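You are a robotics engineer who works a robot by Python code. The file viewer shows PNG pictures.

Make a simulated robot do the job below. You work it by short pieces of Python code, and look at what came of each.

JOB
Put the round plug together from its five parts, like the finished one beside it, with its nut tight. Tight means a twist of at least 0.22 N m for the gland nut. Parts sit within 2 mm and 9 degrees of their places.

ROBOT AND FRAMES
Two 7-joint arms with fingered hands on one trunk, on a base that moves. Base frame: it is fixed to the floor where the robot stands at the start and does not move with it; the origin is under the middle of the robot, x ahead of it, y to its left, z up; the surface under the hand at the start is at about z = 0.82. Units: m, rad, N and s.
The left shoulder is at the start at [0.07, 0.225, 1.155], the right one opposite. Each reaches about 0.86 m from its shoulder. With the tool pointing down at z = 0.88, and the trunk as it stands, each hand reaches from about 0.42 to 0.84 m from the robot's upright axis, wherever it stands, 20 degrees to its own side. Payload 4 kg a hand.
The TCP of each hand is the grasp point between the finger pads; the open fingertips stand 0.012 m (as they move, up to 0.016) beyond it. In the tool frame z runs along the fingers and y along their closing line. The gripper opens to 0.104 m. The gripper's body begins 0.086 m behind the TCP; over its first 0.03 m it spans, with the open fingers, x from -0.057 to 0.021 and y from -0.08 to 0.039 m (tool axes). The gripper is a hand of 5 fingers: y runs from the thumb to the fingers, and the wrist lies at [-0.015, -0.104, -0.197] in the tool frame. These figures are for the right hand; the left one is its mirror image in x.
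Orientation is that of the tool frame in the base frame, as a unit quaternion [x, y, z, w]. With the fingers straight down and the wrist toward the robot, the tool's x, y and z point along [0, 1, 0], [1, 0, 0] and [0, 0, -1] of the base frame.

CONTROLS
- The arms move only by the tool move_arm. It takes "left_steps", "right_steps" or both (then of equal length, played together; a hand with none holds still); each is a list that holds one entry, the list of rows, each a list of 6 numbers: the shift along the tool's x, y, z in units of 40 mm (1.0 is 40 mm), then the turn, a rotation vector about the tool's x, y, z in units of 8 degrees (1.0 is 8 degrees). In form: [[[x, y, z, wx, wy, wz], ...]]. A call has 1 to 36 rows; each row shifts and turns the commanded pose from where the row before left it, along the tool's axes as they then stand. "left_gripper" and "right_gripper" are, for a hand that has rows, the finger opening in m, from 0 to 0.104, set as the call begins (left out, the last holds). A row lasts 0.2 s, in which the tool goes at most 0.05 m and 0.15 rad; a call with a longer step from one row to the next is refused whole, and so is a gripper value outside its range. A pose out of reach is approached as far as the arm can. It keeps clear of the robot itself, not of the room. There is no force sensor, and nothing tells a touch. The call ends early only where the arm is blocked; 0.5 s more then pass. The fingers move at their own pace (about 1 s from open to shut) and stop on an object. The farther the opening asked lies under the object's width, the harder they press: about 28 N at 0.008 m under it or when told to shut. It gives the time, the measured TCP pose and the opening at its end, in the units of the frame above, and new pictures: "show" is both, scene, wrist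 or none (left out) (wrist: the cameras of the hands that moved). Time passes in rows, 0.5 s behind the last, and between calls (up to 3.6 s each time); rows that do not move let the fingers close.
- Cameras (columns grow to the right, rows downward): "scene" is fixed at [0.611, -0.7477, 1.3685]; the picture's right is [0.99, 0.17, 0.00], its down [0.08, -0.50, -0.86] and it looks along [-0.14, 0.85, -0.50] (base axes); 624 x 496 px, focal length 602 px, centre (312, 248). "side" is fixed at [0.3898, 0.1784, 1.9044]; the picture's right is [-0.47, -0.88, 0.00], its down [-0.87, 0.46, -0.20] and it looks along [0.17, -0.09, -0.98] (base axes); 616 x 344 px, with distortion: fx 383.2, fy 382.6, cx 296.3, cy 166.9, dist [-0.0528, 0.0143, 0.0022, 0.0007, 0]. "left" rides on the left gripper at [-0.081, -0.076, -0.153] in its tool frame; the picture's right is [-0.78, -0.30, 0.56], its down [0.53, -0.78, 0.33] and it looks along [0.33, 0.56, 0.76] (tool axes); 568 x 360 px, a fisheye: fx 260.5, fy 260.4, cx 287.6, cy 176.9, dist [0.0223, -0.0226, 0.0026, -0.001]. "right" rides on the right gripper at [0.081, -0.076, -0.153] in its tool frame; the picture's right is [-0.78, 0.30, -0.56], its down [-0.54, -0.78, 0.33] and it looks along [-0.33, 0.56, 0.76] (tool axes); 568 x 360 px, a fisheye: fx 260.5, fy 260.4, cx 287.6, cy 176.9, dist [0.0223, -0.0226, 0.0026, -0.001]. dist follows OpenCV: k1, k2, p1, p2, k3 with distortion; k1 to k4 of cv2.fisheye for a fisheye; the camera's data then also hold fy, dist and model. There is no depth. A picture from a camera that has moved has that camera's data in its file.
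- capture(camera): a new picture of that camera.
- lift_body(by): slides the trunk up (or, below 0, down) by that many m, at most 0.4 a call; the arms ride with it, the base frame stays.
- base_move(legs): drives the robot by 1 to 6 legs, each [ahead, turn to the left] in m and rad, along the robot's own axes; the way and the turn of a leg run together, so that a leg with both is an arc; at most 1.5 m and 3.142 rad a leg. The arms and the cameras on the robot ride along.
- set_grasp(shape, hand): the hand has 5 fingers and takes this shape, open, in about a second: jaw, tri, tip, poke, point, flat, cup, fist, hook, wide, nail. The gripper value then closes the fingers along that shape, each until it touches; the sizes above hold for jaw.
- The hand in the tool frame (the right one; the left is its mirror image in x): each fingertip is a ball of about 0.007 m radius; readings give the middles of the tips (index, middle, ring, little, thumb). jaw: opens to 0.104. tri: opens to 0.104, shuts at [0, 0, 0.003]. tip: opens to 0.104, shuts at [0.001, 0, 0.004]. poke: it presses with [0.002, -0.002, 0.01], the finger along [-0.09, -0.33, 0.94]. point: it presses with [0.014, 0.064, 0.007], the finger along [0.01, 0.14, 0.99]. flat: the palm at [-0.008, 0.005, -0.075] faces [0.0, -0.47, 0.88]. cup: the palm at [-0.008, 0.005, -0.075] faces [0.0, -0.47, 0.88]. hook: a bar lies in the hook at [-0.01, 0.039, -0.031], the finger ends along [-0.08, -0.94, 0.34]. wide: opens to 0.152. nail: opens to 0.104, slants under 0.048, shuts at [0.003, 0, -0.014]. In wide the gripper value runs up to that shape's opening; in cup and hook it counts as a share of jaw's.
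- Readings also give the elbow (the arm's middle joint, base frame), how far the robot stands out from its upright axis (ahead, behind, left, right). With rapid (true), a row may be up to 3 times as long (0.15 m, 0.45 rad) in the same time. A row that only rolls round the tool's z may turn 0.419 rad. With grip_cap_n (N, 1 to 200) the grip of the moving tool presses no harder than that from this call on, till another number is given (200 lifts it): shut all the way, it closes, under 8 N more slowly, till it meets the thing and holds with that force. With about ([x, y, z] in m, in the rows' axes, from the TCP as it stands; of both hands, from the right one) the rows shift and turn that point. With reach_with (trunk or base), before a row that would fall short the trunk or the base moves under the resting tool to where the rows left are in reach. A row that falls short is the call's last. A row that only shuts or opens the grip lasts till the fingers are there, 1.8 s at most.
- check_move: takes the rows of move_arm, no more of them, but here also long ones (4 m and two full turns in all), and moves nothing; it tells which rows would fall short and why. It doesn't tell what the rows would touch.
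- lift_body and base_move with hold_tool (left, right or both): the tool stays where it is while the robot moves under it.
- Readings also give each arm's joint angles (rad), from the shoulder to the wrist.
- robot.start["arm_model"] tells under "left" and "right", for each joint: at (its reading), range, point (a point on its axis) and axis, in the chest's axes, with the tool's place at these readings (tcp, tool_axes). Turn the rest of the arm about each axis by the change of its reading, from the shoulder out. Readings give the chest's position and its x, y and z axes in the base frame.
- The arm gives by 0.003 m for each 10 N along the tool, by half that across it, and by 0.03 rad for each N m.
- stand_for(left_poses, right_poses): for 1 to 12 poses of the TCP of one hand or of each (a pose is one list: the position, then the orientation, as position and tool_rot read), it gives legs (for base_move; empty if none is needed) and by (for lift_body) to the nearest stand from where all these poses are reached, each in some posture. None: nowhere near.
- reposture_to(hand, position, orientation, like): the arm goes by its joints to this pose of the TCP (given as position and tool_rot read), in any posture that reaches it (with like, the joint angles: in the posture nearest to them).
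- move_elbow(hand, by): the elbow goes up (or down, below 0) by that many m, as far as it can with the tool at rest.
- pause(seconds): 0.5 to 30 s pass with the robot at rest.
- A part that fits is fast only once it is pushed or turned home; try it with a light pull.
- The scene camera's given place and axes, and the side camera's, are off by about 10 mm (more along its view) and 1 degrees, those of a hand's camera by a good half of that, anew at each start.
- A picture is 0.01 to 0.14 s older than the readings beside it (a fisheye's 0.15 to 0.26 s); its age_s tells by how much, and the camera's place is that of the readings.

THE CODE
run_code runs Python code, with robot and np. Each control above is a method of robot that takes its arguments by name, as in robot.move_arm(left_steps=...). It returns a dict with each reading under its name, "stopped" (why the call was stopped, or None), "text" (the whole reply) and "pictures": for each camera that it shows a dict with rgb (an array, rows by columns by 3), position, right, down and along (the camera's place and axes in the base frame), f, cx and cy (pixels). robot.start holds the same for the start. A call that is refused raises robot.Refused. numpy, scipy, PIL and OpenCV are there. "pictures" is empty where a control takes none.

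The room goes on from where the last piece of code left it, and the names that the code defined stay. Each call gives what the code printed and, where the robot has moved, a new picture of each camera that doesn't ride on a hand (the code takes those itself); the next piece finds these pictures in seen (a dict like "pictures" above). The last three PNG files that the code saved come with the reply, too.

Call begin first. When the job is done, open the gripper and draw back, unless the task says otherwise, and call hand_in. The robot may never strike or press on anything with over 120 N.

Request:
begin()

```text
The code runs in /workdir/runs/start0.
t: 0.0
left_position: [0.5231, 0.3538, 1.1163]
left_tool_rot: [0.707, 0.707, 0.0, 0.0]
left_gripper_width: 0.1037
left_shape: jaw
left_fingertips: [[-0.0058, 0.0582, 0.0036], [0.011, 0.0593, 0.0035], [0.0284, 0.0597, 0.0004], [0.0433, 0.0574, -0.0189], [0.0001, -0.059, 0.0023]]
left_joint angles: [1.103, 0.981, -0.379, 1.887, 1.103, -1.859, 0.492]
left_elbow: [0.2508, 0.4951, 1.0869]
right_position: [0.5746, -0.1441, 1.1273]
right_tool_rot: [0.707, 0.707, 0.0, 0.0]
right_gripper_width: 0.1037
right_shape: jaw
right_fingertips: [[0.0062, 0.0588, 0.0029], [-0.0107, 0.0596, 0.004], [-0.028, 0.0587, 0.0006], [-0.0432, 0.0573, -0.0197], [0.0002, -0.059, 0.0018]]
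right_joint angles: [1.538, 0.583, -0.977, 1.754, -2.098, 1.815, -2.206]
right_elbow: [0.358, -0.3938, 1.1564]
trunk travel left (down, up): [-0.65, 0.29]
robot x, y, heading: [0.0007, 0.0012, 0.002]
stands out: [0.651, 0.27, 0.575, 0.471]
chest position: [0.0005, -0.0003, 1.1555]
chest axes: [[1.0, 0.0, -0.0002], [0.0, 1.0, -0.0001], [0.0002, 0.0001, 1.0]]
at 0 s; pictures: scene, side
```

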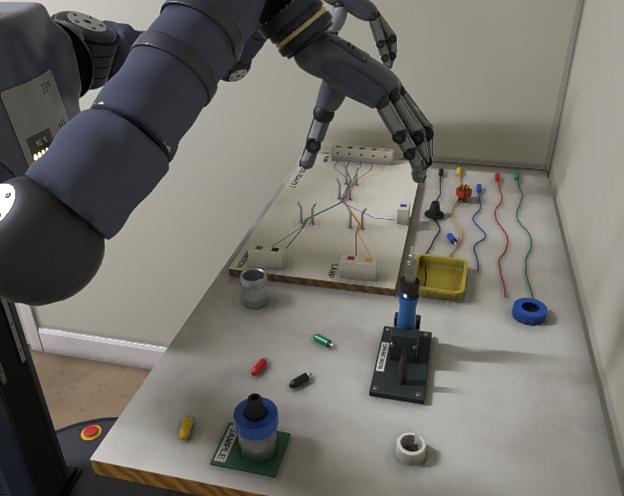

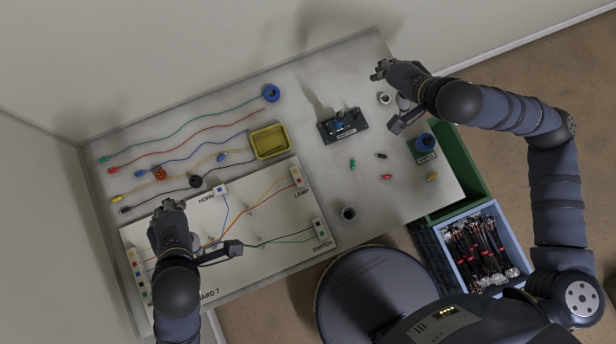

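```python
from PIL import Image
import cv2
print(robot.start.keys())
print(robot.start['arm_model'])
P=robot.start['pictures']
for k,v in P.items():
    print(k,{a:b for a,b in v.items() if a!='rgb'})
def save(img,name,s=1,box=None):
    im=Image.fromarray(np.asarray(img).astype(np.uint8))
    if box: im=im.crop(box)
    if s!=1: im=im.resize((int(im.width*s),int(im.height*s)),Image.BICUBIC)
    im.save(name)
save(P['scene']['rgb'],'a.png',3,(150,130,600,496))
r=robot.capture(camera='right'); print(r.keys())
save(r['pictures']['right']['rgb'],'b.png',2)
l=robot.capture(camera='left')
save(l['pictures']['left']['rgb'],'c.png',2)
```

```text
dict_keys(['stopped', 'text', 't', 'left_position', 'left_tool_rot', 'left_gripper_width', 'left_shape', 'left_fingertips', 'left_joint angles', 'left_elbow', 'right_position', 'right_tool_rot', 'right_gripper_width', 'right_shape', 'right_fingertips', 'right_joint angles', 'right_elbow', 'trunk travel left (down, up)', 'robot x, y, heading', 'stands out', 'chest position', 'chest axes', 'pictures', 'arm_model'])
{'left': {'at': [1.10392, 0.98018, -0.37891, 1.88583, 1.10235, -1.85808, 0.49218], 'range': [[-1.15192, 2.96706], [-0.40143, 2.56563], [-2.56563, 2.56563], [0.03491, 2.51327], [-2.86234, 2.86234], [-2.00713, 2.00713], [-3.00197, 3.00197]], 'point': [[0.0698, 0.1549, 0.0001], [0.0698, 0.2249, 0.0001], [0.119, 0.3071, -0.0247], [0.2477, 0.4949, -0.0687], [0.3115, 0.4644, 0.0037], [0.4178, 0.3689, 0.1586], [0.4509, 0.3689, 0.1147]], 'axis': [[0.0, -1.0, -0.0001], [0.45, -0.0001, 0.893], [-0.4973, -0.8307, 0.2505], [0.5227, -0.5173, -0.6776], [-0.5043, 0.4533, -0.735], [-0.3773, -0.8813, -0.2846], [-0.602, -0.0002, 0.7985]], 'slides': [False, False, False, False, False, False, False], 'tcp': [0.5223, 0.3539, -0.0386], 'tool_axes':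 [[-0.0001, 1.0, 0.0001], [1.0, 0.0001, 0.0002], [0.0002, 0.0001, -1.0]]}, 'right': {'at': [1.53798, 0.58259, -0.97808, 1.75406, -2.09754, 1.81444, -2.20592], 'range': [[-1.15192, 2.96706], [-0.40143, 2.56563], [-2.56563, 2.56563], [0.03491, 2.51327], [-2.86234, 2.86234], [-2.00713, 2.00713], [-3.00197, 3.00197]], 'point': [[0.0698, -0.1551, 0.0001], [0.0698, -0.2251, 0.0001], [0.1524, -0.2796, -0.0026], [0.3547, -0.3928, 0.0019], [0.404, -0.3236, 0.0569], [0.4702, -0.1589, 0.1706], [0.5033, -0.1589, 0.1267]], 'axis': [[0.0, -1.0, -0.0001], [-0.0325, 0.0001, -0.9995], [0.8346, -0.5502, -0.0272], [-0.2802, -0.4666, 0.8389], [0.3142, 0.7812, 0.5394], [-0.6432, 0.5931, -0.4843], [0.6018, 0.0005, -0.7986]], 'slides': [False, False, False, False, False, False, False], 'tcp': [0.5747, -0.1438, -0.0266], 'tool_axes': [[-0.0005, 1.0, 0.0003], [1.0, 0.0005, 0.0], [0.0, 0.0003, -1.0]]}}
scene {'position': array([ 0.611 , -0.7477,  1.3685]), 'right': array([0.9859, 0.1672, 0.    ]), 'down': array([ 0.0841, -0.496 , -0.8643]), 'along': array([-0.1445,  0.8521, -0.503 ]), 'f': 602.0, 'cx': 312.0, 'cy': 248.0, 'age_s': 0.031}
right {'position': array([ 0.4999, -0.0623,  1.2802]), 'right': array([ 0.2963, -0.7761,  0.5566]), 'down': array([-0.7773, -0.5345, -0.3317]), 'along': array([ 0.5549, -0.3343, -0.7618]), 'f': 260.5, 'cx': 287.6, 'cy': 176.9, 'fy': 260.4, 'dist': array([ 0.0223, -0.0226,  0.0026, -0.001 ]), 'model': 'fisheye', 'age_s': 0.226}
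left {'position': array([0.4457, 0.2733, 1.2693]), 'right': array([-0.2959, -0.7761, -0.557 ]), 'down': array([-0.7763,  0.535 , -0.3331]), 'along': array([ 0.5565,  0.3339, -0.7607]), 'f': 260.5, 'cx': 287.6, 'cy': 176.9, 'fy': 260.4, 'dist': array([ 0.0223, -0.0226,  0.0026, -0.001 ]), 'model': 'fisheye', 'age_s': 0.177}
side {'position': array([0.3898, 0.1784, 1.9044]), 'right': array([-0.4691, -0.8831,  0.    ]), 'down': array([-0.8657,  0.4599, -0.1979]), 'along': array([ 0.1747, -0.0928, -0.9802]), 'f': 383.2, 'cx': 296.3, 'cy': 166.9, 'fy': 382.6, 'dist': array([-0.0528,  0.0143,  0.0022,  0.0007,  0.    ]), 'model': 'radial', 'age_s': 0.017}
dict_keys(['stopped', 'text', 'taken', 'pictures'])
at 0 s; pictures: a.png, b.png, c.png
```

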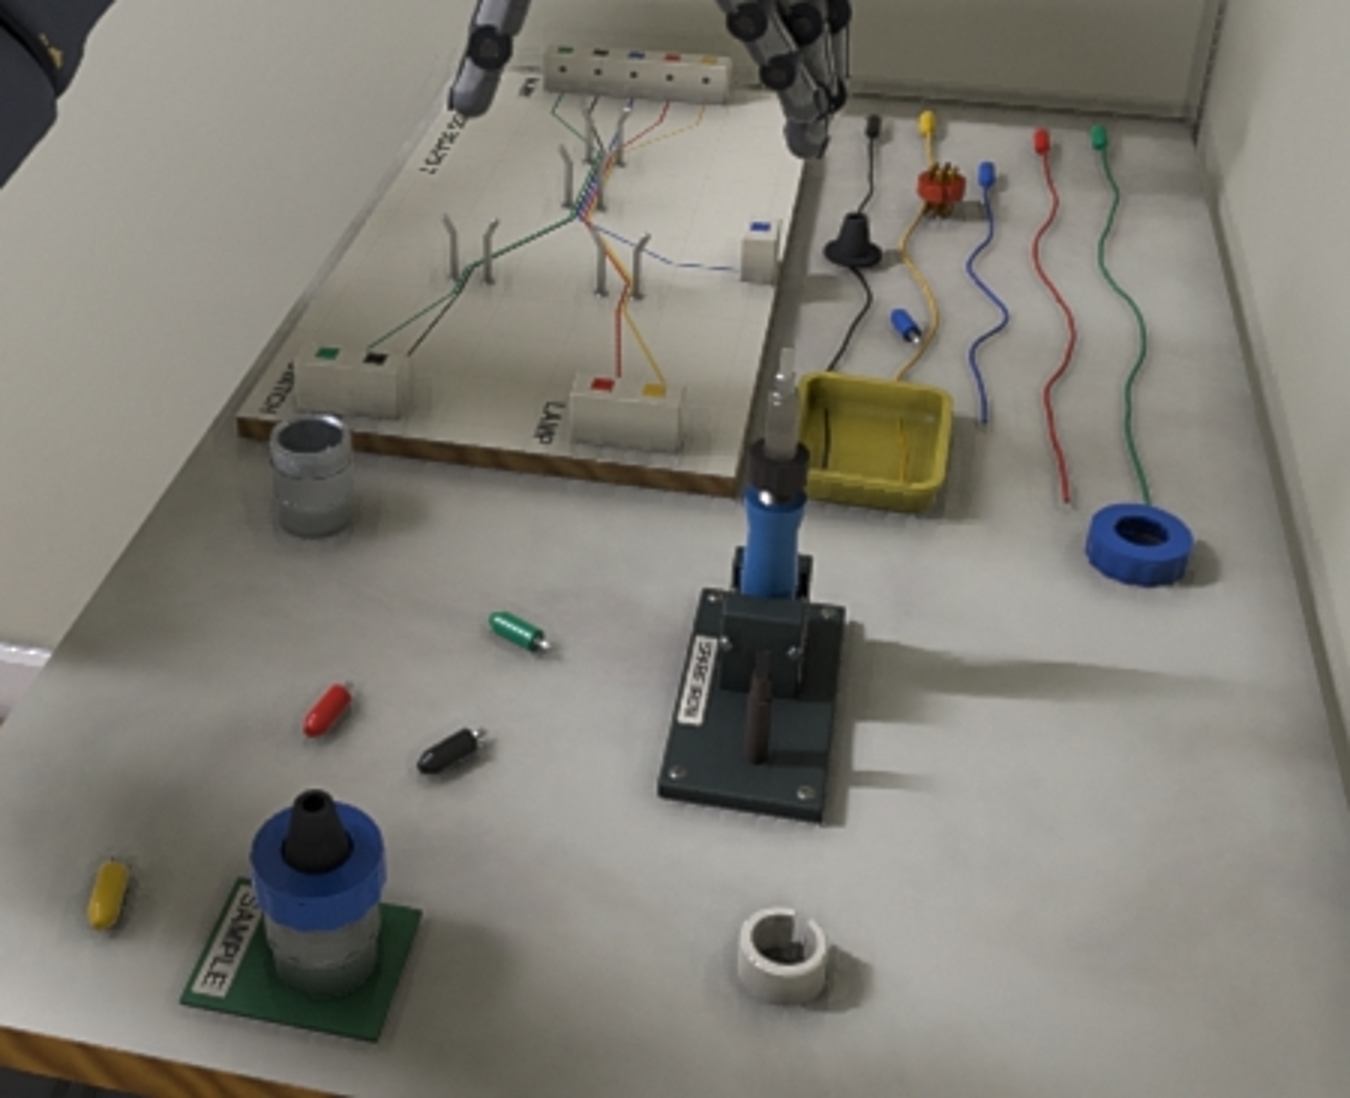

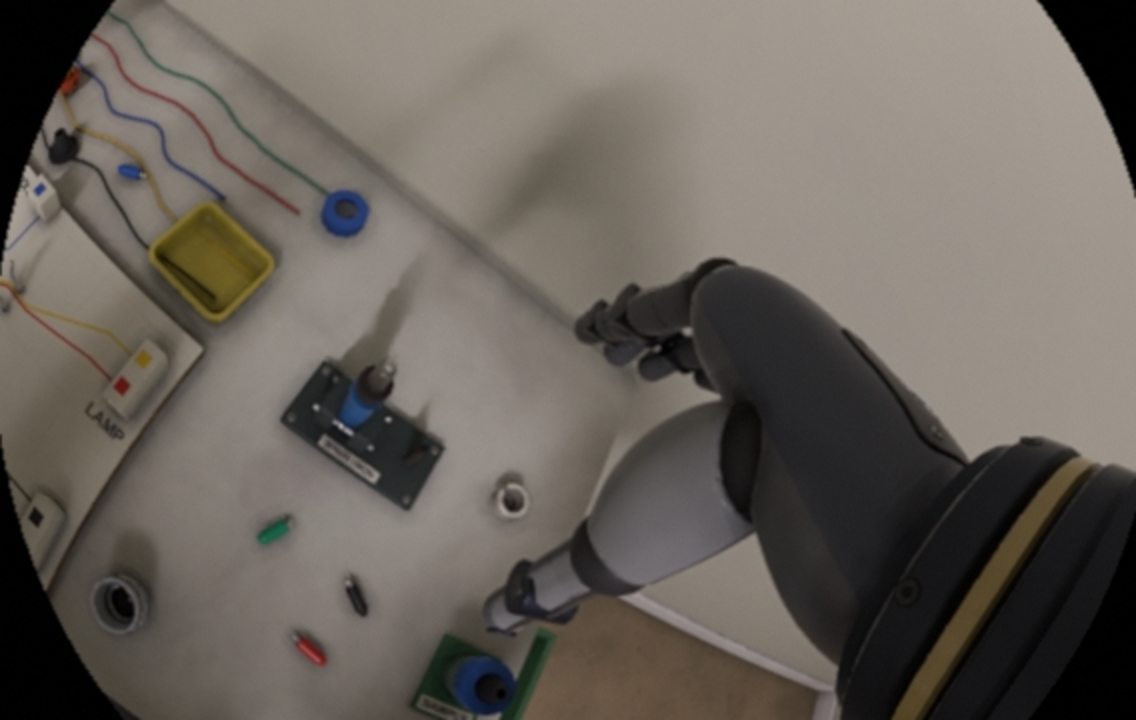

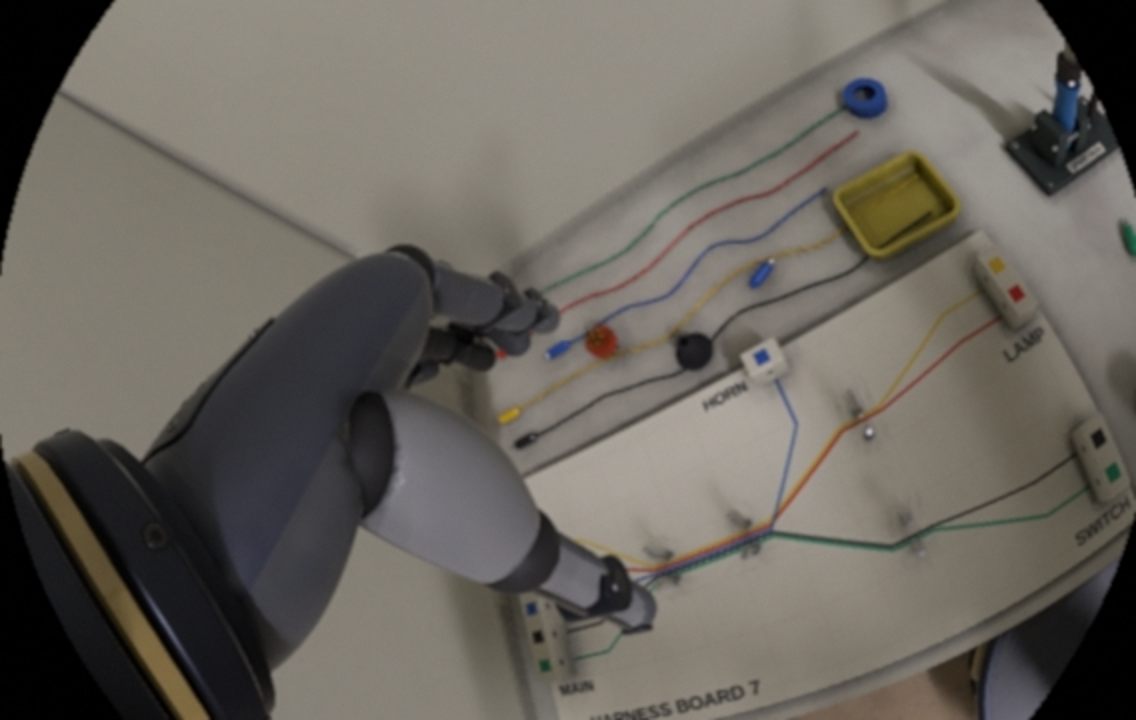

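```python
from scipy.spatial.transform import Rotation as R
from scipy.optimize import least_squares
import pickle, json
def camR(c): return np.array([c['right'],c['down'],c['along']],float)  # rows
def proj(c,X):
    X=np.atleast_2d(np.array(X,float)); p=(X-np.array(c['position']))@camR(c).T
    fx=c['f']; fy=c.get('fy',fx); m=c.get('model')
    if m=='fisheye':
        r=np.hypot(p[:,0],p[:,1]); th=np.arctan2(r,p[:,2]); k=c['dist']
        td=th*(1+k[0]*th**2+k[1]*th**4+k[2]*th**6+k[3]*th**8)
        s=td/np.maximum(r,1e-12); x=p[:,0]*s; y=p[:,1]*s
    else:
        x=p[:,0]/p[:,2]; y=p[:,1]/p[:,2]
        if m=='radial':
            k1,k2,p1,p2,k3=c['dist']; r2=x*x+y*y; g=1+k1*r2+k2*r2**2+k3*r2**3
            x,y=x*g+2*p1*x*y+p2*(r2+2*x*x), y*g+p1*(r2+2*y*y)+2*p2*x*y
    return np.stack([fx*x+c['cx'],fy*y+c['cy']],1)
def ray(c,uv):
    fx=c['f']; fy=c.get('fy',fx); m=c.get('model')
    x=(uv[0]-c['cx'])/fx; y=(uv[1]-c['cy'])/fy
    if m=='fisheye':
        td=np.hypot(x,y); th=td; k=c['dist']
        for i in range(20): th=td/(1+k[0]*th**2+k[1]*th**4+k[2]*th**6+k[3]*th**8)
        d=np.array([x/td*np.sin(th),y/td*np.sin(th),np.cos(th)])
    elif m=='radial':
        q=cv2.undistortPoints(np.array([[uv]],float),np.array([[fx,0,c['cx']],[0,fy,c['cy']],[0,0,1]]),np.array(c['dist']))[0,0]
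        d=np.array([q[0],q[1],1])
    else: d=np.array([x,y,1])
    d=camR(c).T@d
    return d/np.linalg.norm(d)
def hit(c,uv,z):
    d=ray(c,uv); o=np.array(c['position']); return o+d*(z-o[2])/d[2]
def tri(obs):
    A=np.zeros((3,3)); b=np.zeros(3)
    for c,uv in obs:
        d=ray(c,uv); M=np.eye(3)-np.outer(d,d); A+=M; b+=M@np.array(c['position'])
    X=np.linalg.solve(A,b)
    return X,[np.round(proj(c,X)[0]-uv,1) for c,uv in obs]
np.set_printoptions(precision=4,suppress=True,linewidth=160)
S=P['scene'];D=P['side'];RR=r['pictures']['right'];LL=l['pictures']['left']
for n,o in dict(shell=[(S,(254,275)),(D,(349,214)),(RR,(59,302))],nut=[(S,(530,307)),(D,(271,92)),(RR,(173,106)),(LL,(433,48))],
  sleeve=[(S,(411,442)),(D,(384,98)),(RR,(256,251))],boot=[(S,(434,212)),(D,(196,181)),(LL,(347,176))],ins=[(S,(463,192)),(D,(159,173)),(LL,(301,171))],
  sample=[(S,(255,397)),(D,(428,141)),(RR,(247,346))],green=[(S,(322,340)),(D,(352,164)),(RR,(136,266))],iron=[(S,(412,247)),(RR,(195,182))]).items():
    print(n,*tri(o))
save(D['rgb'],'a.png',3,(80,20,480,344))
```

```text
shell [0.3939 0.0145 0.8605] [array([2.3, 0.5]), array([-0.1, -0.1]), array([-0.7,  2.4])]
nut [0.8139 0.0352 0.8377] [array([ 2.2, -0.8]), array([0.9, 0.2]), array([ 0.9, -3.3]), array([2.5, 3. ])]
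sleeve [ 0.642  -0.2527  0.8309] [array([0.2, 0.1]), array([0.4, 0.6]), array([ 0.2, -0.9])]
boot [0.6778 0.3467 0.8337] [array([ 3.7, -1.9]), array([0.4, 0. ]), array([2.3, 3.1])]
ins [0.7395 0.4256 0.8474] [array([ 5.3, -2.5]), array([1.9, 1.1]), array([1.1, 3. ])]
sample [ 0.4665 -0.272   0.8902] [array([0.2, 0.2]), array([-0.4, -0.4]), array([-0.3,  1. ])]
green [ 0.5134 -0.0704  0.8173] [array([ 1.8, -0.4]), array([0.1, 0.7]), array([0.6, 0.8])]
iron [ 0.6268 -0.0798  0.9888] [array([ 1. , -0.4]), array([-0.4,  1.1])]
at 0 s; pictures: a.png
```

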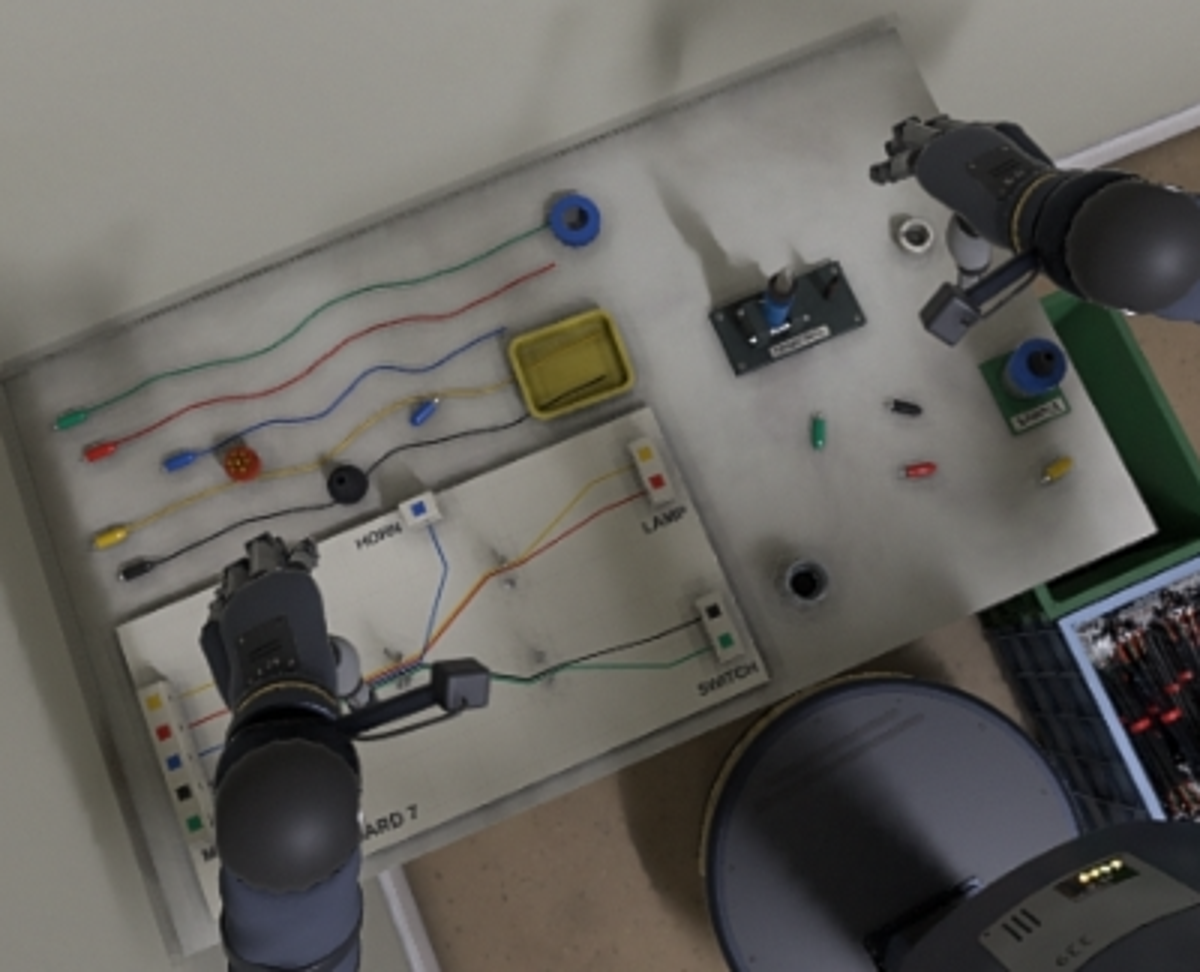

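```python
ST=dict(robot.start)
def upd(r):
    global ST
    for k,v in r.items():
        if k not in('pictures','text'): ST[k]=v
    return r
def pose(h): return np.array(ST[h+'_position'],float), R.from_quat(ST[h+'_tool_rot']).as_matrix()
CMD={h:pose(h) for h in('left','right')}
R0=np.array([[0,1,0],[1,0,0],[0,0,-1.]]).T
def Rz(d): return R.from_euler('z',d,degrees=True).as_matrix()
def Rx(d): return R.from_euler('x',d,degrees=True).as_matrix()
def Ry(d): return R.from_euler('y',d,degrees=True).as_matrix()
def rows_between(p0,M0,p1,M1,ds=0.03,da=0.12,n=None):
    rv=R.from_matrix(M0.T@M1).as_rotvec()
    if n is None: n=max(1,int(np.ceil(max(np.linalg.norm(p1-p0)/ds,np.linalg.norm(rv)/da)-1e-9)))
    rows=[];M=M0.copy();dM=R.from_rotvec(rv/n).as_matrix()
    for i in range(n):
        rows.append([float(x) for x in list(M.T@(p1-p0)/n/0.04)+list(np.degrees(rv/n)/8)]); M=M@dM
    return rows
def path_rows(h,wps,ds=0.03,da=0.12,start=None):
    p,M=start if start is not None else CMD[h]; rows=[]
    for w in wps:
        p1=np.array(w[0],float) if w[0] is not None else p; M1=w[1] if w[1] is not None else M
        rows+=rows_between(p,M,p1,M1,ds,da); p,M=p1,M1
    return rows,(p,M)
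def err(h):
    p,M=pose(h); return np.round((p-CMD[h][0])*1000,1), np.round(np.degrees(R.from_matrix(M@CMD[h][1].T).as_rotvec()),2)
def go(h,wps,ds=0.03,da=0.12,grip=None,cap=None,show=None,verbose=True,**kw):
    rows,end=path_rows(h,wps,ds,da)
    r=None
    for i in range(0,len(rows),36):
        a={h+'_steps':[rows[i:i+36]]}
        if grip is not None and i==0: a[h+'_gripper']=grip
        if cap is not None: a['grip_cap_n']=cap
        if show and i+36>=len(rows): a['show']=show
        a.update(kw)
        r=upd(robot.move_arm(**a))
        if r['stopped']:
            print('STOPPED',r['stopped']); CMD[h]=pose(h); print(pose(h)[0]); return r
    CMD[h]=end
    if verbose: print(h,'at',pose(h)[0],'err',*err(h),'w',ST[h+'_gripper_width'],'t',ST['t'])
    return r
def chk(h,wps,start=None):
    rows,end=path_rows(h,wps,0.5,1.0)
    r=robot.check_move(**{h+'_steps':[rows]}); print(r['text']); return r
def cap(cam): return robot.capture(camera=cam)['pictures'][cam]
CAMT={'right':np.array([0.081,-0.076,-0.153]),'left':np.array([-0.081,-0.076,-0.153])}
rr=chk('right',[([0.47,-0.067,0.90],R0)]); print(rr.keys())
rr=chk('right',[([0.72,-0.33,0.87],R0)])
rr=chk('left',[([0.815,0.5,0.87],R0)])
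rr=chk('left',[([0.74,0.425,0.84],R0)])
rr=chk('right',[([0.394,0.014,0.86],R0)])
rr=chk('right',[([0.814,0.035,0.84],R0)])
```

```text
every row is in reach
right fingertips at the last pose, as now bent (base frame): [[0.528, -0.061, 0.898], [0.529, -0.078, 0.897], [0.529, -0.095, 0.901], [0.527, -0.11, 0.92], [0.411, -0.067, 0.899]]
dict_keys(['stopped', 'text', 'every row is in reach', 'right fingertips at the last pose, as now bent (base frame)', 'pictures'])
every row is in reach
right fingertips at the last pose, as now bent (base frame): [[0.778, -0.324, 0.868], [0.779, -0.341, 0.867], [0.779, -0.358, 0.871], [0.777, -0.373, 0.89], [0.661, -0.33, 0.869]]
left hand would fall short: row 1 (row 1: the arm is stretched; short by 0.078 m and 0.0 rad; no clear posture reaches the last pose from here; it does with the base 0.2 m ahead and 0.0 to the left; with reach_with the robot looks for a place from which the rows are in reach)
left fingertips at the last pose, as now bent (base frame): [[0.872, 0.494, 0.867], [0.873, 0.511, 0.866], [0.874, 0.528, 0.87], [0.871, 0.543, 0.889], [0.755, 0.5, 0.868]]
every row is in reach
left fingertips at the last pose, as now bent (base frame): [[0.797, 0.419, 0.837], [0.798, 0.436, 0.836], [0.799, 0.453, 0.84], [0.796, 0.468, 0.859], [0.68, 0.425, 0.838]]
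every row is in reach
right fingertips at the last pose, as now bent (base frame): [[0.452, 0.02, 0.858], [0.453, 0.003, 0.857], [0.453, -0.014, 0.861], [0.451, -0.029, 0.88], [0.335, 0.014, 0.859]]
right hand would fall short: row 1 (row 1: the arm is stretched; short by 0.069 m and 0.0 rad; no clear posture reaches the last pose from here; it does with the base 0.1 m ahead and 0.0 to the left and the trunk moved by -0.15; with reach_with the robot looks for a place from which the rows are in reach)
right fingertips at the last pose, as now bent (base frame): [[0.872, 0.041, 0.838], [0.873, 0.024, 0.837], [0.873, 0.007, 0.841], [0.871, -0.008, 0.86], [0.755, 0.035, 0.839]]
at 0 s; pictures: scene, side
```

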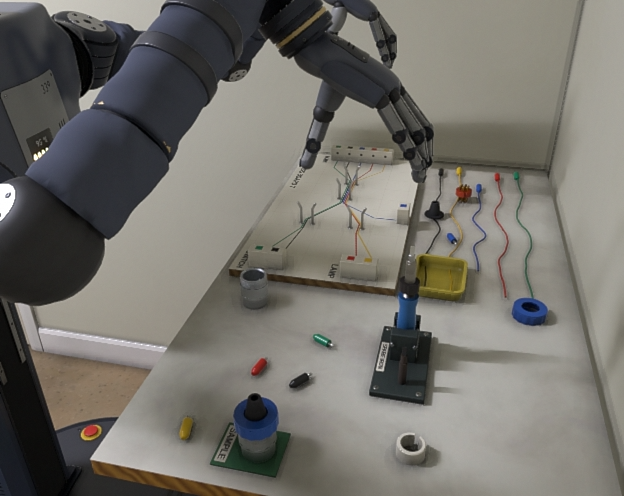

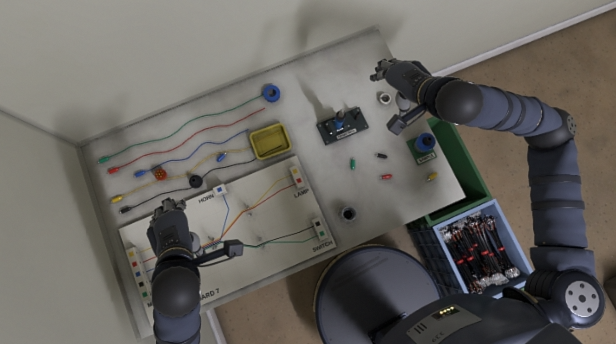

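```python
go('right',[([0.47,-0.07,1.10],R0),([0.47,-0.07,0.865],R0)])
c1=cap('right')
def zoom(c,X,name,half=40,s=10):
    u,v=proj(c,X)[0]; b=(int(u-half),int(v-half),int(u+half),int(v+half)); save(c['rgb'],name,s,b); print(name,'box',b,'s',s); return b
save(c1['rgb'],'a.png',2)
zoom(c1,[0.394,0.0145,0.85],'b.png',60,8)
```

```text
right at [ 0.4712 -0.0714  0.8677] err [ 1.2 -1.4  2.7] [0. 0. 0.] w 0.1038 t 3.1
b.png box (61, 210, 181, 330) s 8
at 3 s; pictures: scene, side, a.png, b.png
```

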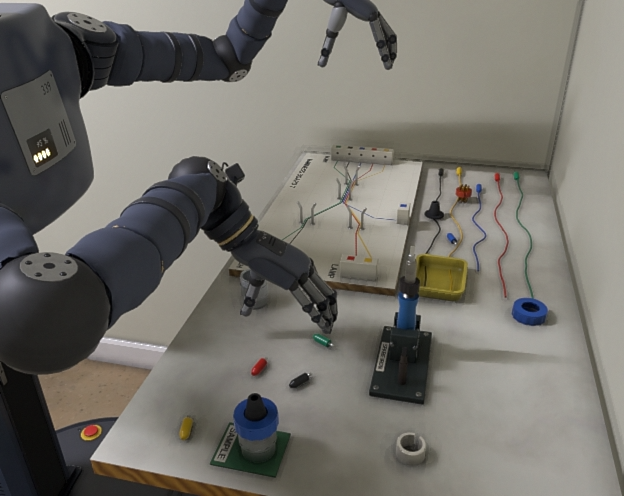

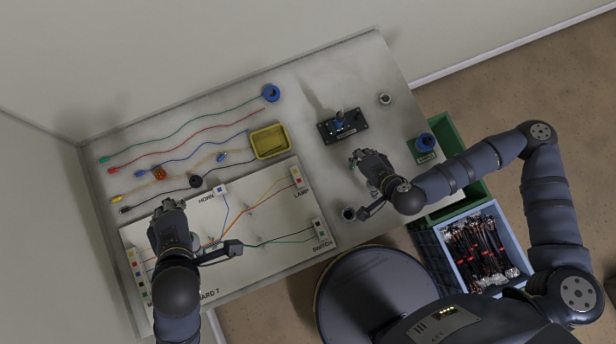

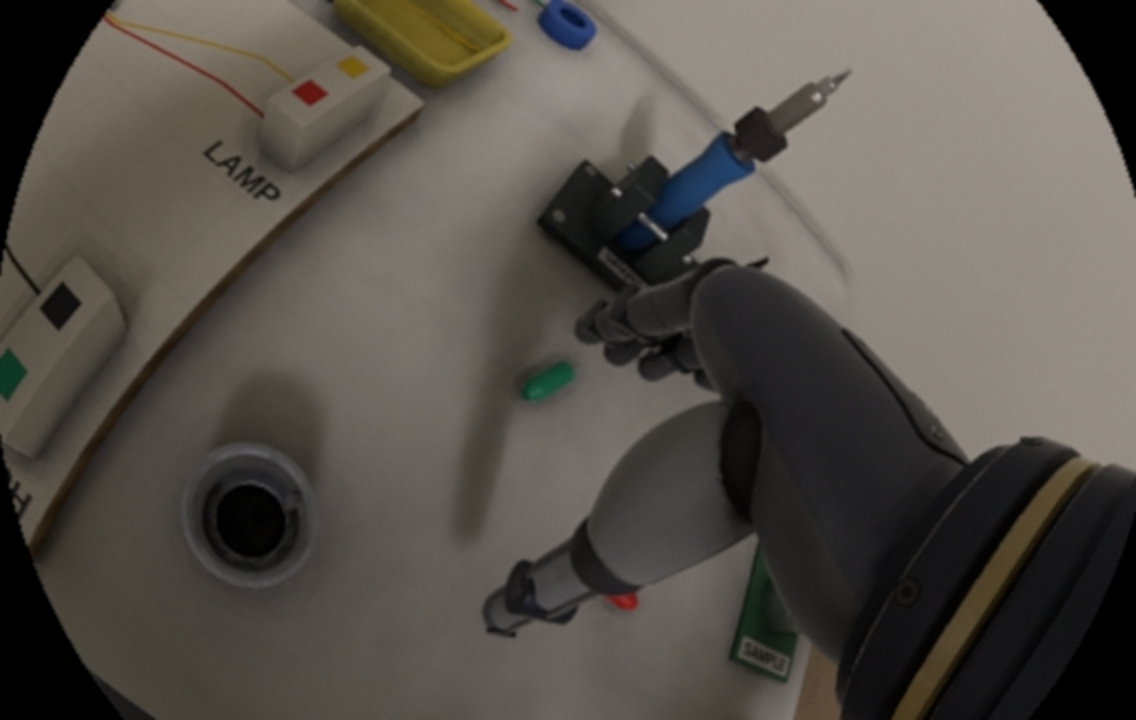

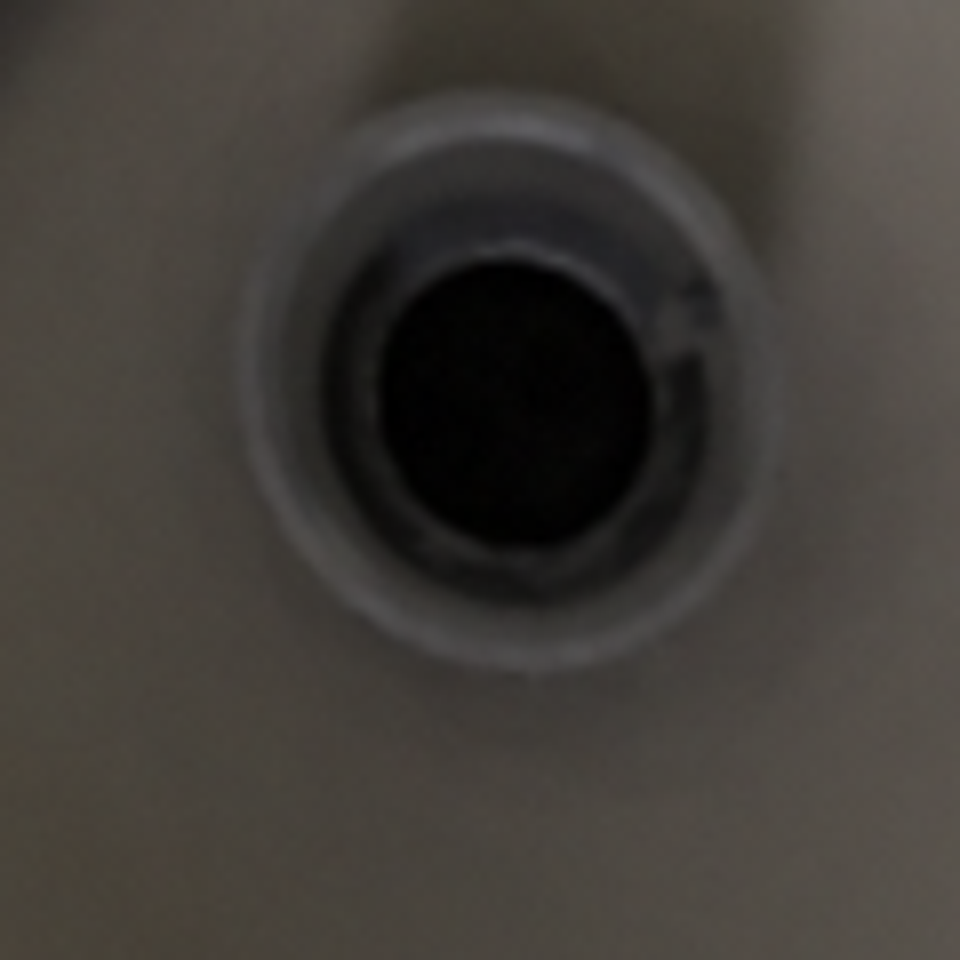

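```python
upd(robot.pause(seconds=0.5)); print(err('right'))
cs=[cap('right') for i in range(6)]
A=np.array([c['rgb'] for c in cs]).astype(float); print(A.std(0).mean(), [c['age_s'] for c in cs], cs[0]['position'],cs[-1]['position'])
def capn(cam,n=6):
    cs=[cap(cam) for i in range(n)]; c=dict(cs[-1]); c['rgb']=np.mean([x['rgb'] for x in cs],0); return c
def enh(a,g=0.8,p=99.7):
    a=np.asarray(a,float); hi=np.percentile(a,p); return np.clip((np.clip(a/hi,0,1))**g*255,0,255)
def virt(c,X,fov_m=0.08,N=800,up=None,e=True,g=0.8):
    # virtual pinhole view centred on X
    o=np.array(c['position']); d=np.array(X,float)-o; L=np.linalg.norm(d); d/=L
    if up is None: up=np.array([0,0,1.]) if abs(d[2])<0.93 else np.array([1.,0,0])
    rt=np.cross(d,up); rt/=np.linalg.norm(rt); dn=np.cross(d,rt)
    f=N*L/fov_m; u,v=np.meshgrid(np.arange(N)-(N-1)/2,np.arange(N)-(N-1)/2)
    pts=o+d+(u.reshape(-1,1)*rt+v.reshape(-1,1)*dn)/f
    m=proj(c,pts).astype(np.float32).reshape(N,N,2)
    img=cv2.remap(np.asarray(c['rgb'],np.float32),m[...,0],m[...,1],cv2.INTER_CUBIC)
    if e: img=enh(img,g)
    return dict(position=o,right=rt,down=dn,along=d,f=f,cx=(N-1)/2,cy=(N-1)/2,rgb=np.clip(img,0,255))
c1=capn('right',8)
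v1=virt(c1,[0.394,0.0145,0.85],0.06); save(v1['rgb'],'a.png')
s1=capn('scene',6)
save(np.hstack([virt(s1,X,0.1,500)['rgb'] for X in ([0.4665,-0.272,0.855],[0.642,-0.2527,0.825])]),'b.png')
save(np.hstack([virt(s1,X,0.1,500)['rgb'] for X in ([0.6778,0.3467,0.8337],[0.7395,0.4256,0.8474],[0.8139,0.0352,0.8377])]),'c.png')
```

```text
(array([ 0.7, -1.2,  3. ]), array([0., 0., 0.]))
3.7621530591975167 [0.222, 0.222, 0.222, 0.222, 0.222, 0.222] [0.3955 0.0102 1.0193] [0.3955 0.0102 1.0193]
at 4 s; pictures: scene, side, a.png, b.png, c.png
```

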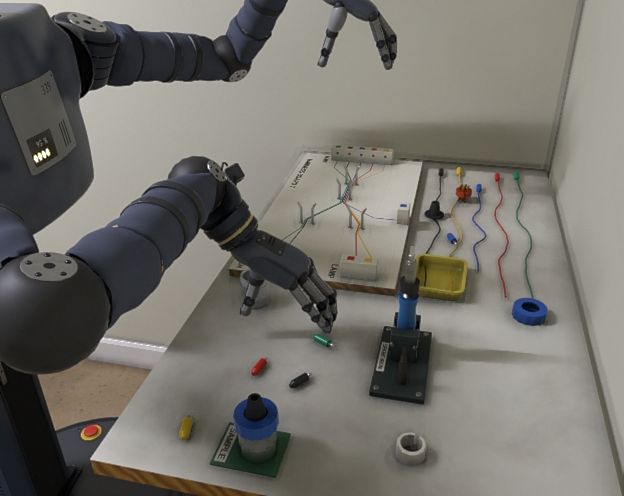

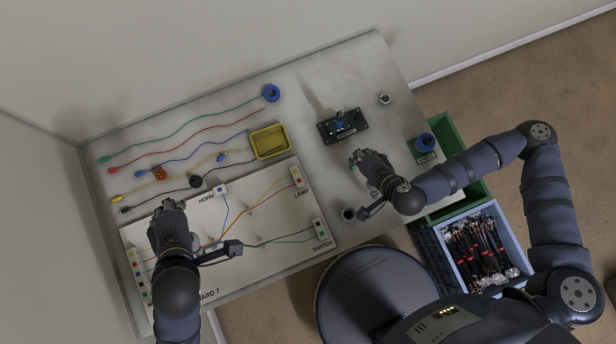

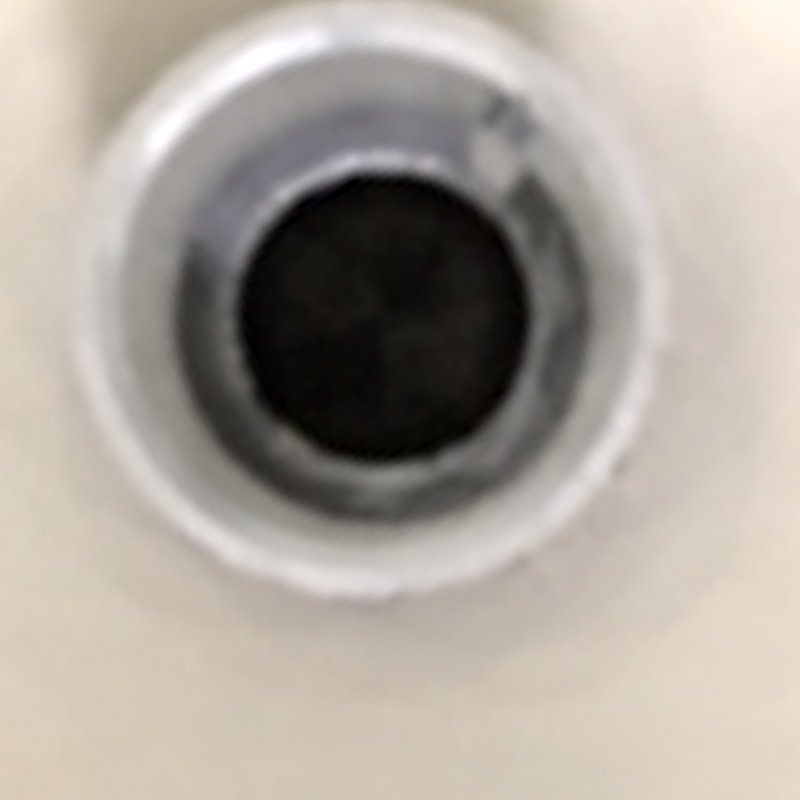

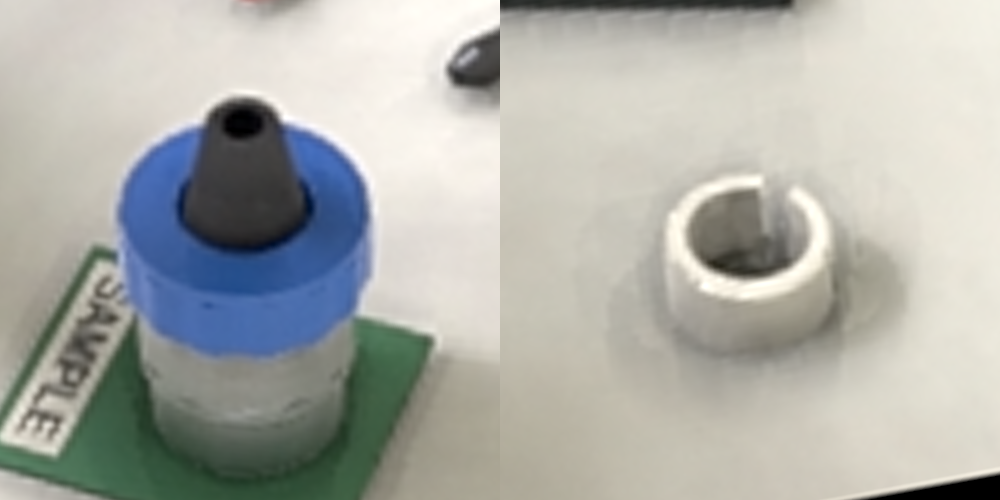

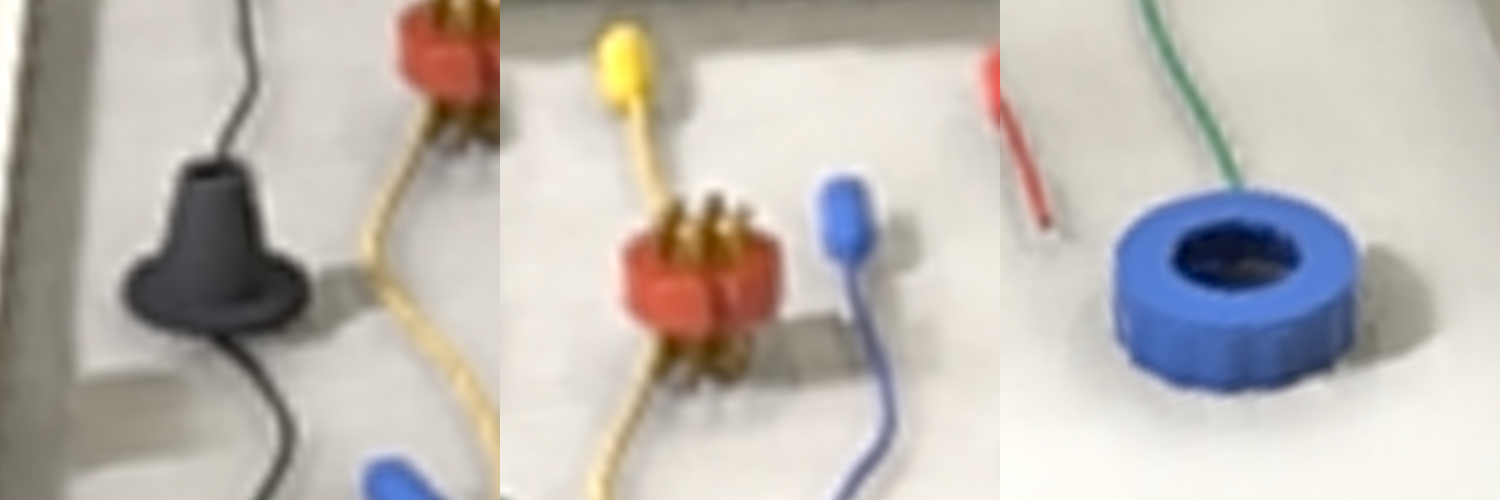

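```python
def grip(h,w,cap=None,n=1,show=None):
    a={h+'_steps':[[[0,0,0,0,0,0]]*n],h+'_gripper':w}
    if cap is not None: a['grip_cap_n']=cap
    r=upd(robot.move_arm(**a))
    if r['stopped']: print('STOPPED',r['stopped'])
    print(h,'w',ST[h+'_gripper_width'],'tips',ST[h+'_fingertips'])
    return r
ims=[]
for sh in ['tip','tri','nail','jaw']:
    upd(robot.set_grasp(shape=sh,hand='left')); print(sh,ST['left_gripper_width'],ST['left_fingertips'])
    row=[]
    for w in (0.05,0.032,0.018):
        grip('left',w)
        if w!=0.05:
            row.append(cap('left')['rgb'][60:360,150:450]);
    row.append(cv2.resize(cap('scene')['rgb'][0:100,300:400],(300,300),interpolation=cv2.INTER_CUBIC))
    ims.append(np.vstack(row))
save(np.hstack(ims),'a.png',1.2)
print(err('left'))
```

```text
tip 0.1033 [[-0.0007, 0.058, 0.0032], [0.009, -0.0048, -0.0459], [0.0249, -0.0077, -0.0533], [0.0368, -0.009, -0.0561], [0.0001, -0.059, 0.0023]]
left w 0.0465 tips [[-0.0006, 0.0305, 0.0033], [0.0088, -0.0042, -0.0461], [0.0244, -0.0064, -0.0548], [0.0356, -0.0089, -0.0621], [-0.0004, -0.0317, 0.0026]]
left w 0.0305 tips [[0.0002, 0.0214, 0.0051], [0.0088, -0.0042, -0.0461], [0.0244, -0.0064, -0.0548], [0.0356, -0.0089, -0.0621], [-0.0002, -0.0228, 0.0024]]
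left w 0.0167 tips [[-0.0009, 0.0137, 0.004], [0.0088, -0.0042, -0.0461], [0.0251, -0.0074, -0.057], [0.0356, -0.0089, -0.0621], [0.0003, -0.0148, 0.0022]]
tri 0.0969 [[-0.0085, 0.0561, 0.0044], [0.009, 0.0537, 0.0055], [0.0255, -0.0072, -0.0548], [0.0368, -0.0081, -0.0619], [-0.0005, -0.0574, 0.0022]]
left w 0.049 tips [[-0.0083, 0.0316, 0.0038], [0.0095, 0.0321, 0.0035], [0.0255, -0.0072, -0.0548], [0.0361, -0.0084, -0.062], [0.0004, -0.0331, 0.0023]]
left w 0.0295 tips [[-0.0084, 0.0197, 0.0035], [0.0087, 0.0216, 0.0031], [0.0248, -0.0075, -0.0561], [0.0374, -0.0072, -0.0632], [0.0, -0.0174, 0.0024]]
left w 0.0162 tips [[-0.0086, 0.0165, 0.0041], [0.0091, 0.0161, 0.0044], [0.0255, -0.007, -0.0552], [0.0364, -0.0075, -0.0618], [0.0002, -0.0163, 0.0029]]
nail 0.0922 [[-0.0001, 0.0582, 0.002], [0.0082, -0.0045, -0.0451], [0.0255, -0.007, -0.0552], [0.0364, -0.0075, -0.0618], [0.0, -0.0577, 0.0019]]
left w 0.05 tips [[-0.0004, 0.0318, -0.0133], [0.009, -0.0039, -0.0471], [0.0255, -0.007, -0.0552], [0.0364, -0.0075, -0.0618], [0.0008, -0.0331, -0.0136]]
left w 0.0325 tips [[-0.002, 0.0231, -0.0142], [0.009, -0.0039, -0.0471], [0.0255, -0.007, -0.0552], [0.0364, -0.0075, -0.0618], [-0.0015, -0.024, -0.0154]]
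left w 0.0171 tips [[-0.0029, 0.016, -0.0129], [0.009, -0.0039, -0.0471], [0.0249, -0.0081, -0.0545], [0.0364, -0.0075, -0.0618], [-0.0026, -0.0175, -0.0145]]
jaw 0.0961 [[-0.0037, 0.0574, 0.0039], [0.0101, 0.0568, 0.0035], [0.0282, 0.0524, 0.0018], [0.0434, 0.0451, -0.0132], [-0.0009, -0.0576, 0.0022]]
left w 0.051 tips [[-0.0061, 0.0329, 0.0036], [0.0109, 0.0328, 0.004], [0.0273, 0.0334, -0.0003], [0.0424, 0.0336, -0.012], [0.0, -0.0327, 0.0031]]
left w 0.0325 tips [[-0.006, 0.0228, 0.0043], [0.0105, 0.0234, 0.004], [0.0274, 0.0233, -0.0002], [0.0429, 0.0262, -0.0111], [-0.0003, -0.0238, 0.0031]]
left w 0.0182 tips [[-0.0054, 0.0133, 0.0032], [0.0111, 0.0143, 0.004], [0.0268, 0.0157, -0.0004], [0.0426, 0.019, -0.0124], [-0.0008, -0.0126, 0.0014]]
(array([ 0.2,  0.1, -0.2]), array([0., 0., 0.]))
at 24 s; pictures: scene, side, a.png
```

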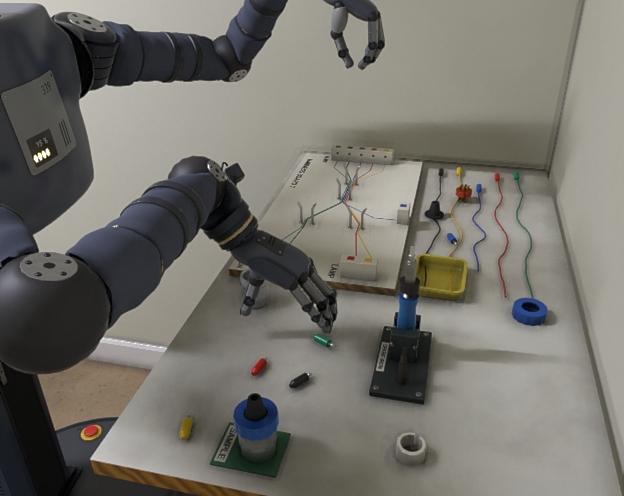

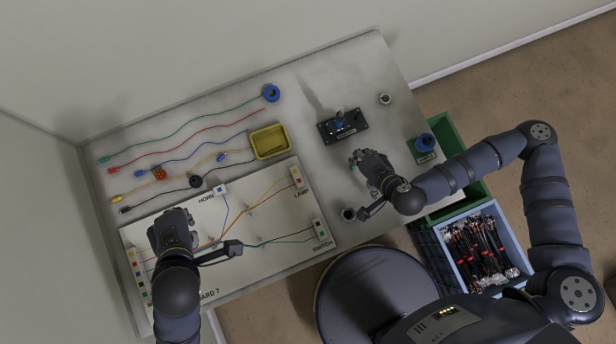

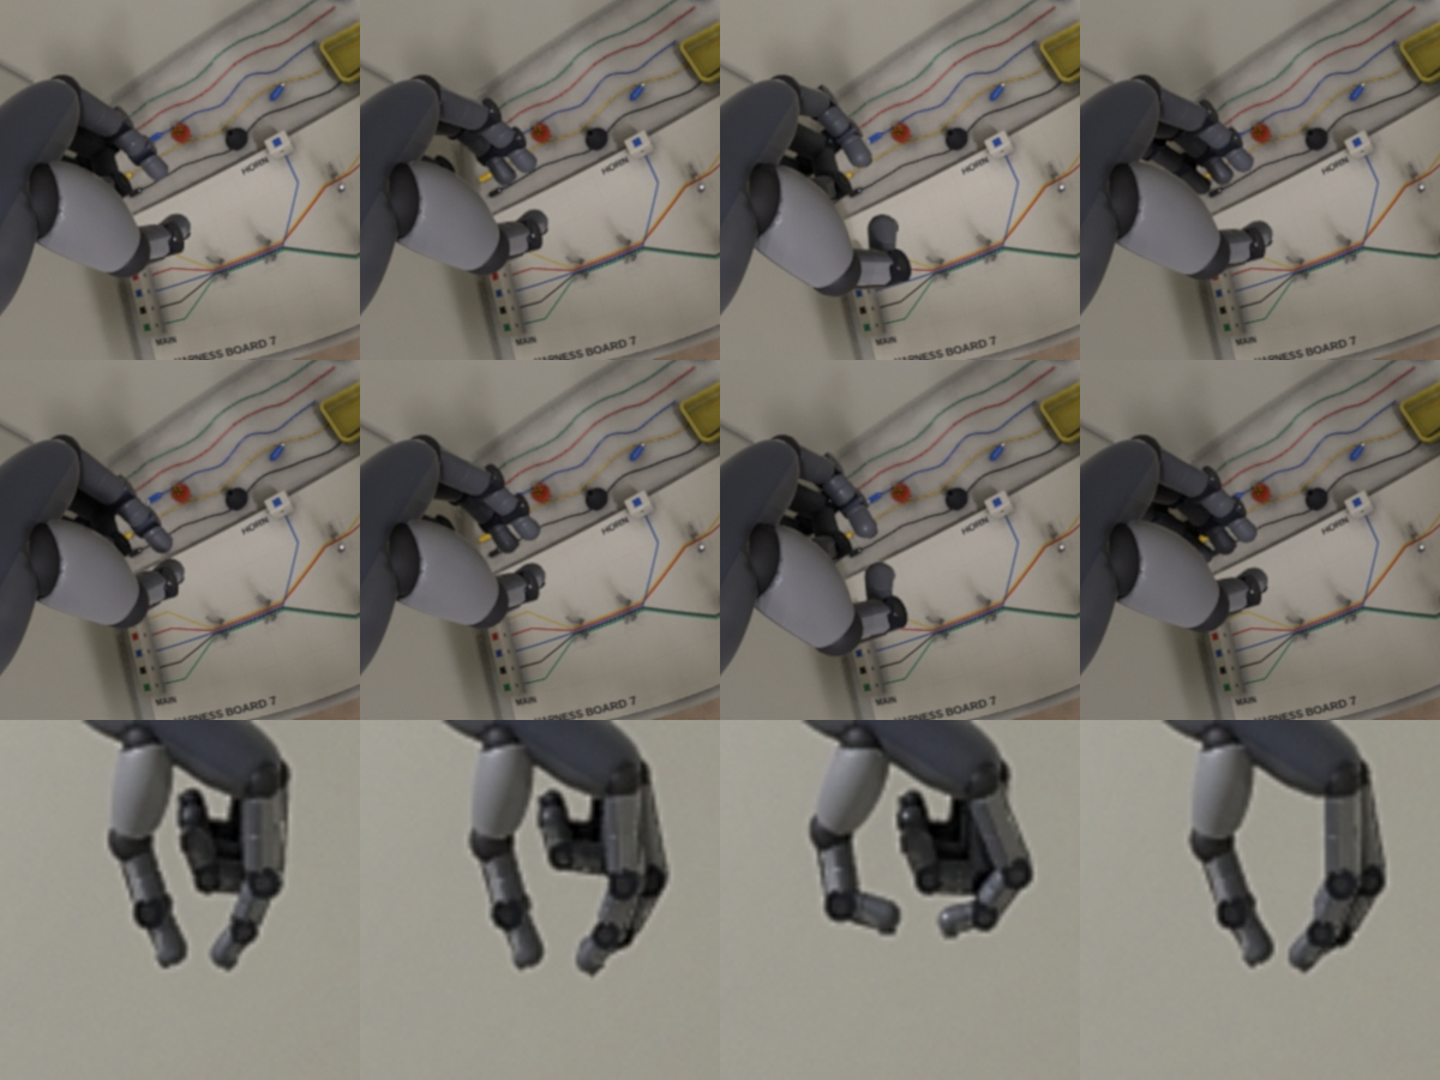

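```python
upd(robot.set_grasp(shape='tri',hand='left'))
for n,uv in dict(bl=(83,146),br=(378,29),fr=(465,196),fl=(140,336),b1=(119,229),b2=(296,156),b3=(336,247),ironb1=(316,125),ironb2=(326,145),ironb3=(368,127),ironb4=(359,107),red=(386,177),blk=(381,156),yel=(432,177),tray=(270,141),bluec=(221,157),horn=(220,190),sw=(320,229),lamp=(297,177)).items():
    print(n,hit(D,uv,0.817))
print(hit(S,(92,461),0.817),hit(S,(550,170),0.817))
print(ST['stands out'])
```

```text
bl [0.9386 0.6064 0.817 ]
br [ 0.856  -0.3612  0.817 ]
fr [ 0.2808 -0.3132  0.817 ]
fl [0.3706 0.6665 0.817 ]
b1 [0.6612 0.6039 0.817 ]
b2 [0.6127 0.061  0.817 ]
b3 [0.3308 0.0847 0.817 ]
ironb1 [ 0.6683 -0.0357  0.817 ]
ironb2 [ 0.6007 -0.0322  0.817 ]
ironb3 [ 0.5908 -0.169   0.817 ]
ironb4 [ 0.6576 -0.1768  0.817 ]
red [ 0.436  -0.1393  0.817 ]
blk [ 0.4965 -0.1582  0.817 ]
yel [ 0.3731 -0.2577  0.817 ]
tray [0.6885 0.1072 0.817 ]
bluec [0.7128 0.2556 0.817 ]
horn [0.6266 0.3003 0.817 ]
sw [0.3953 0.1002 0.817 ]
lamp [0.5564 0.0876 0.817 ]
[ 0.2871 -0.328   0.817 ] [0.9416 0.638  0.817 ]
[0.599, 0.27, 0.575, 0.459]
at 25 s; pictures: scene, side
```

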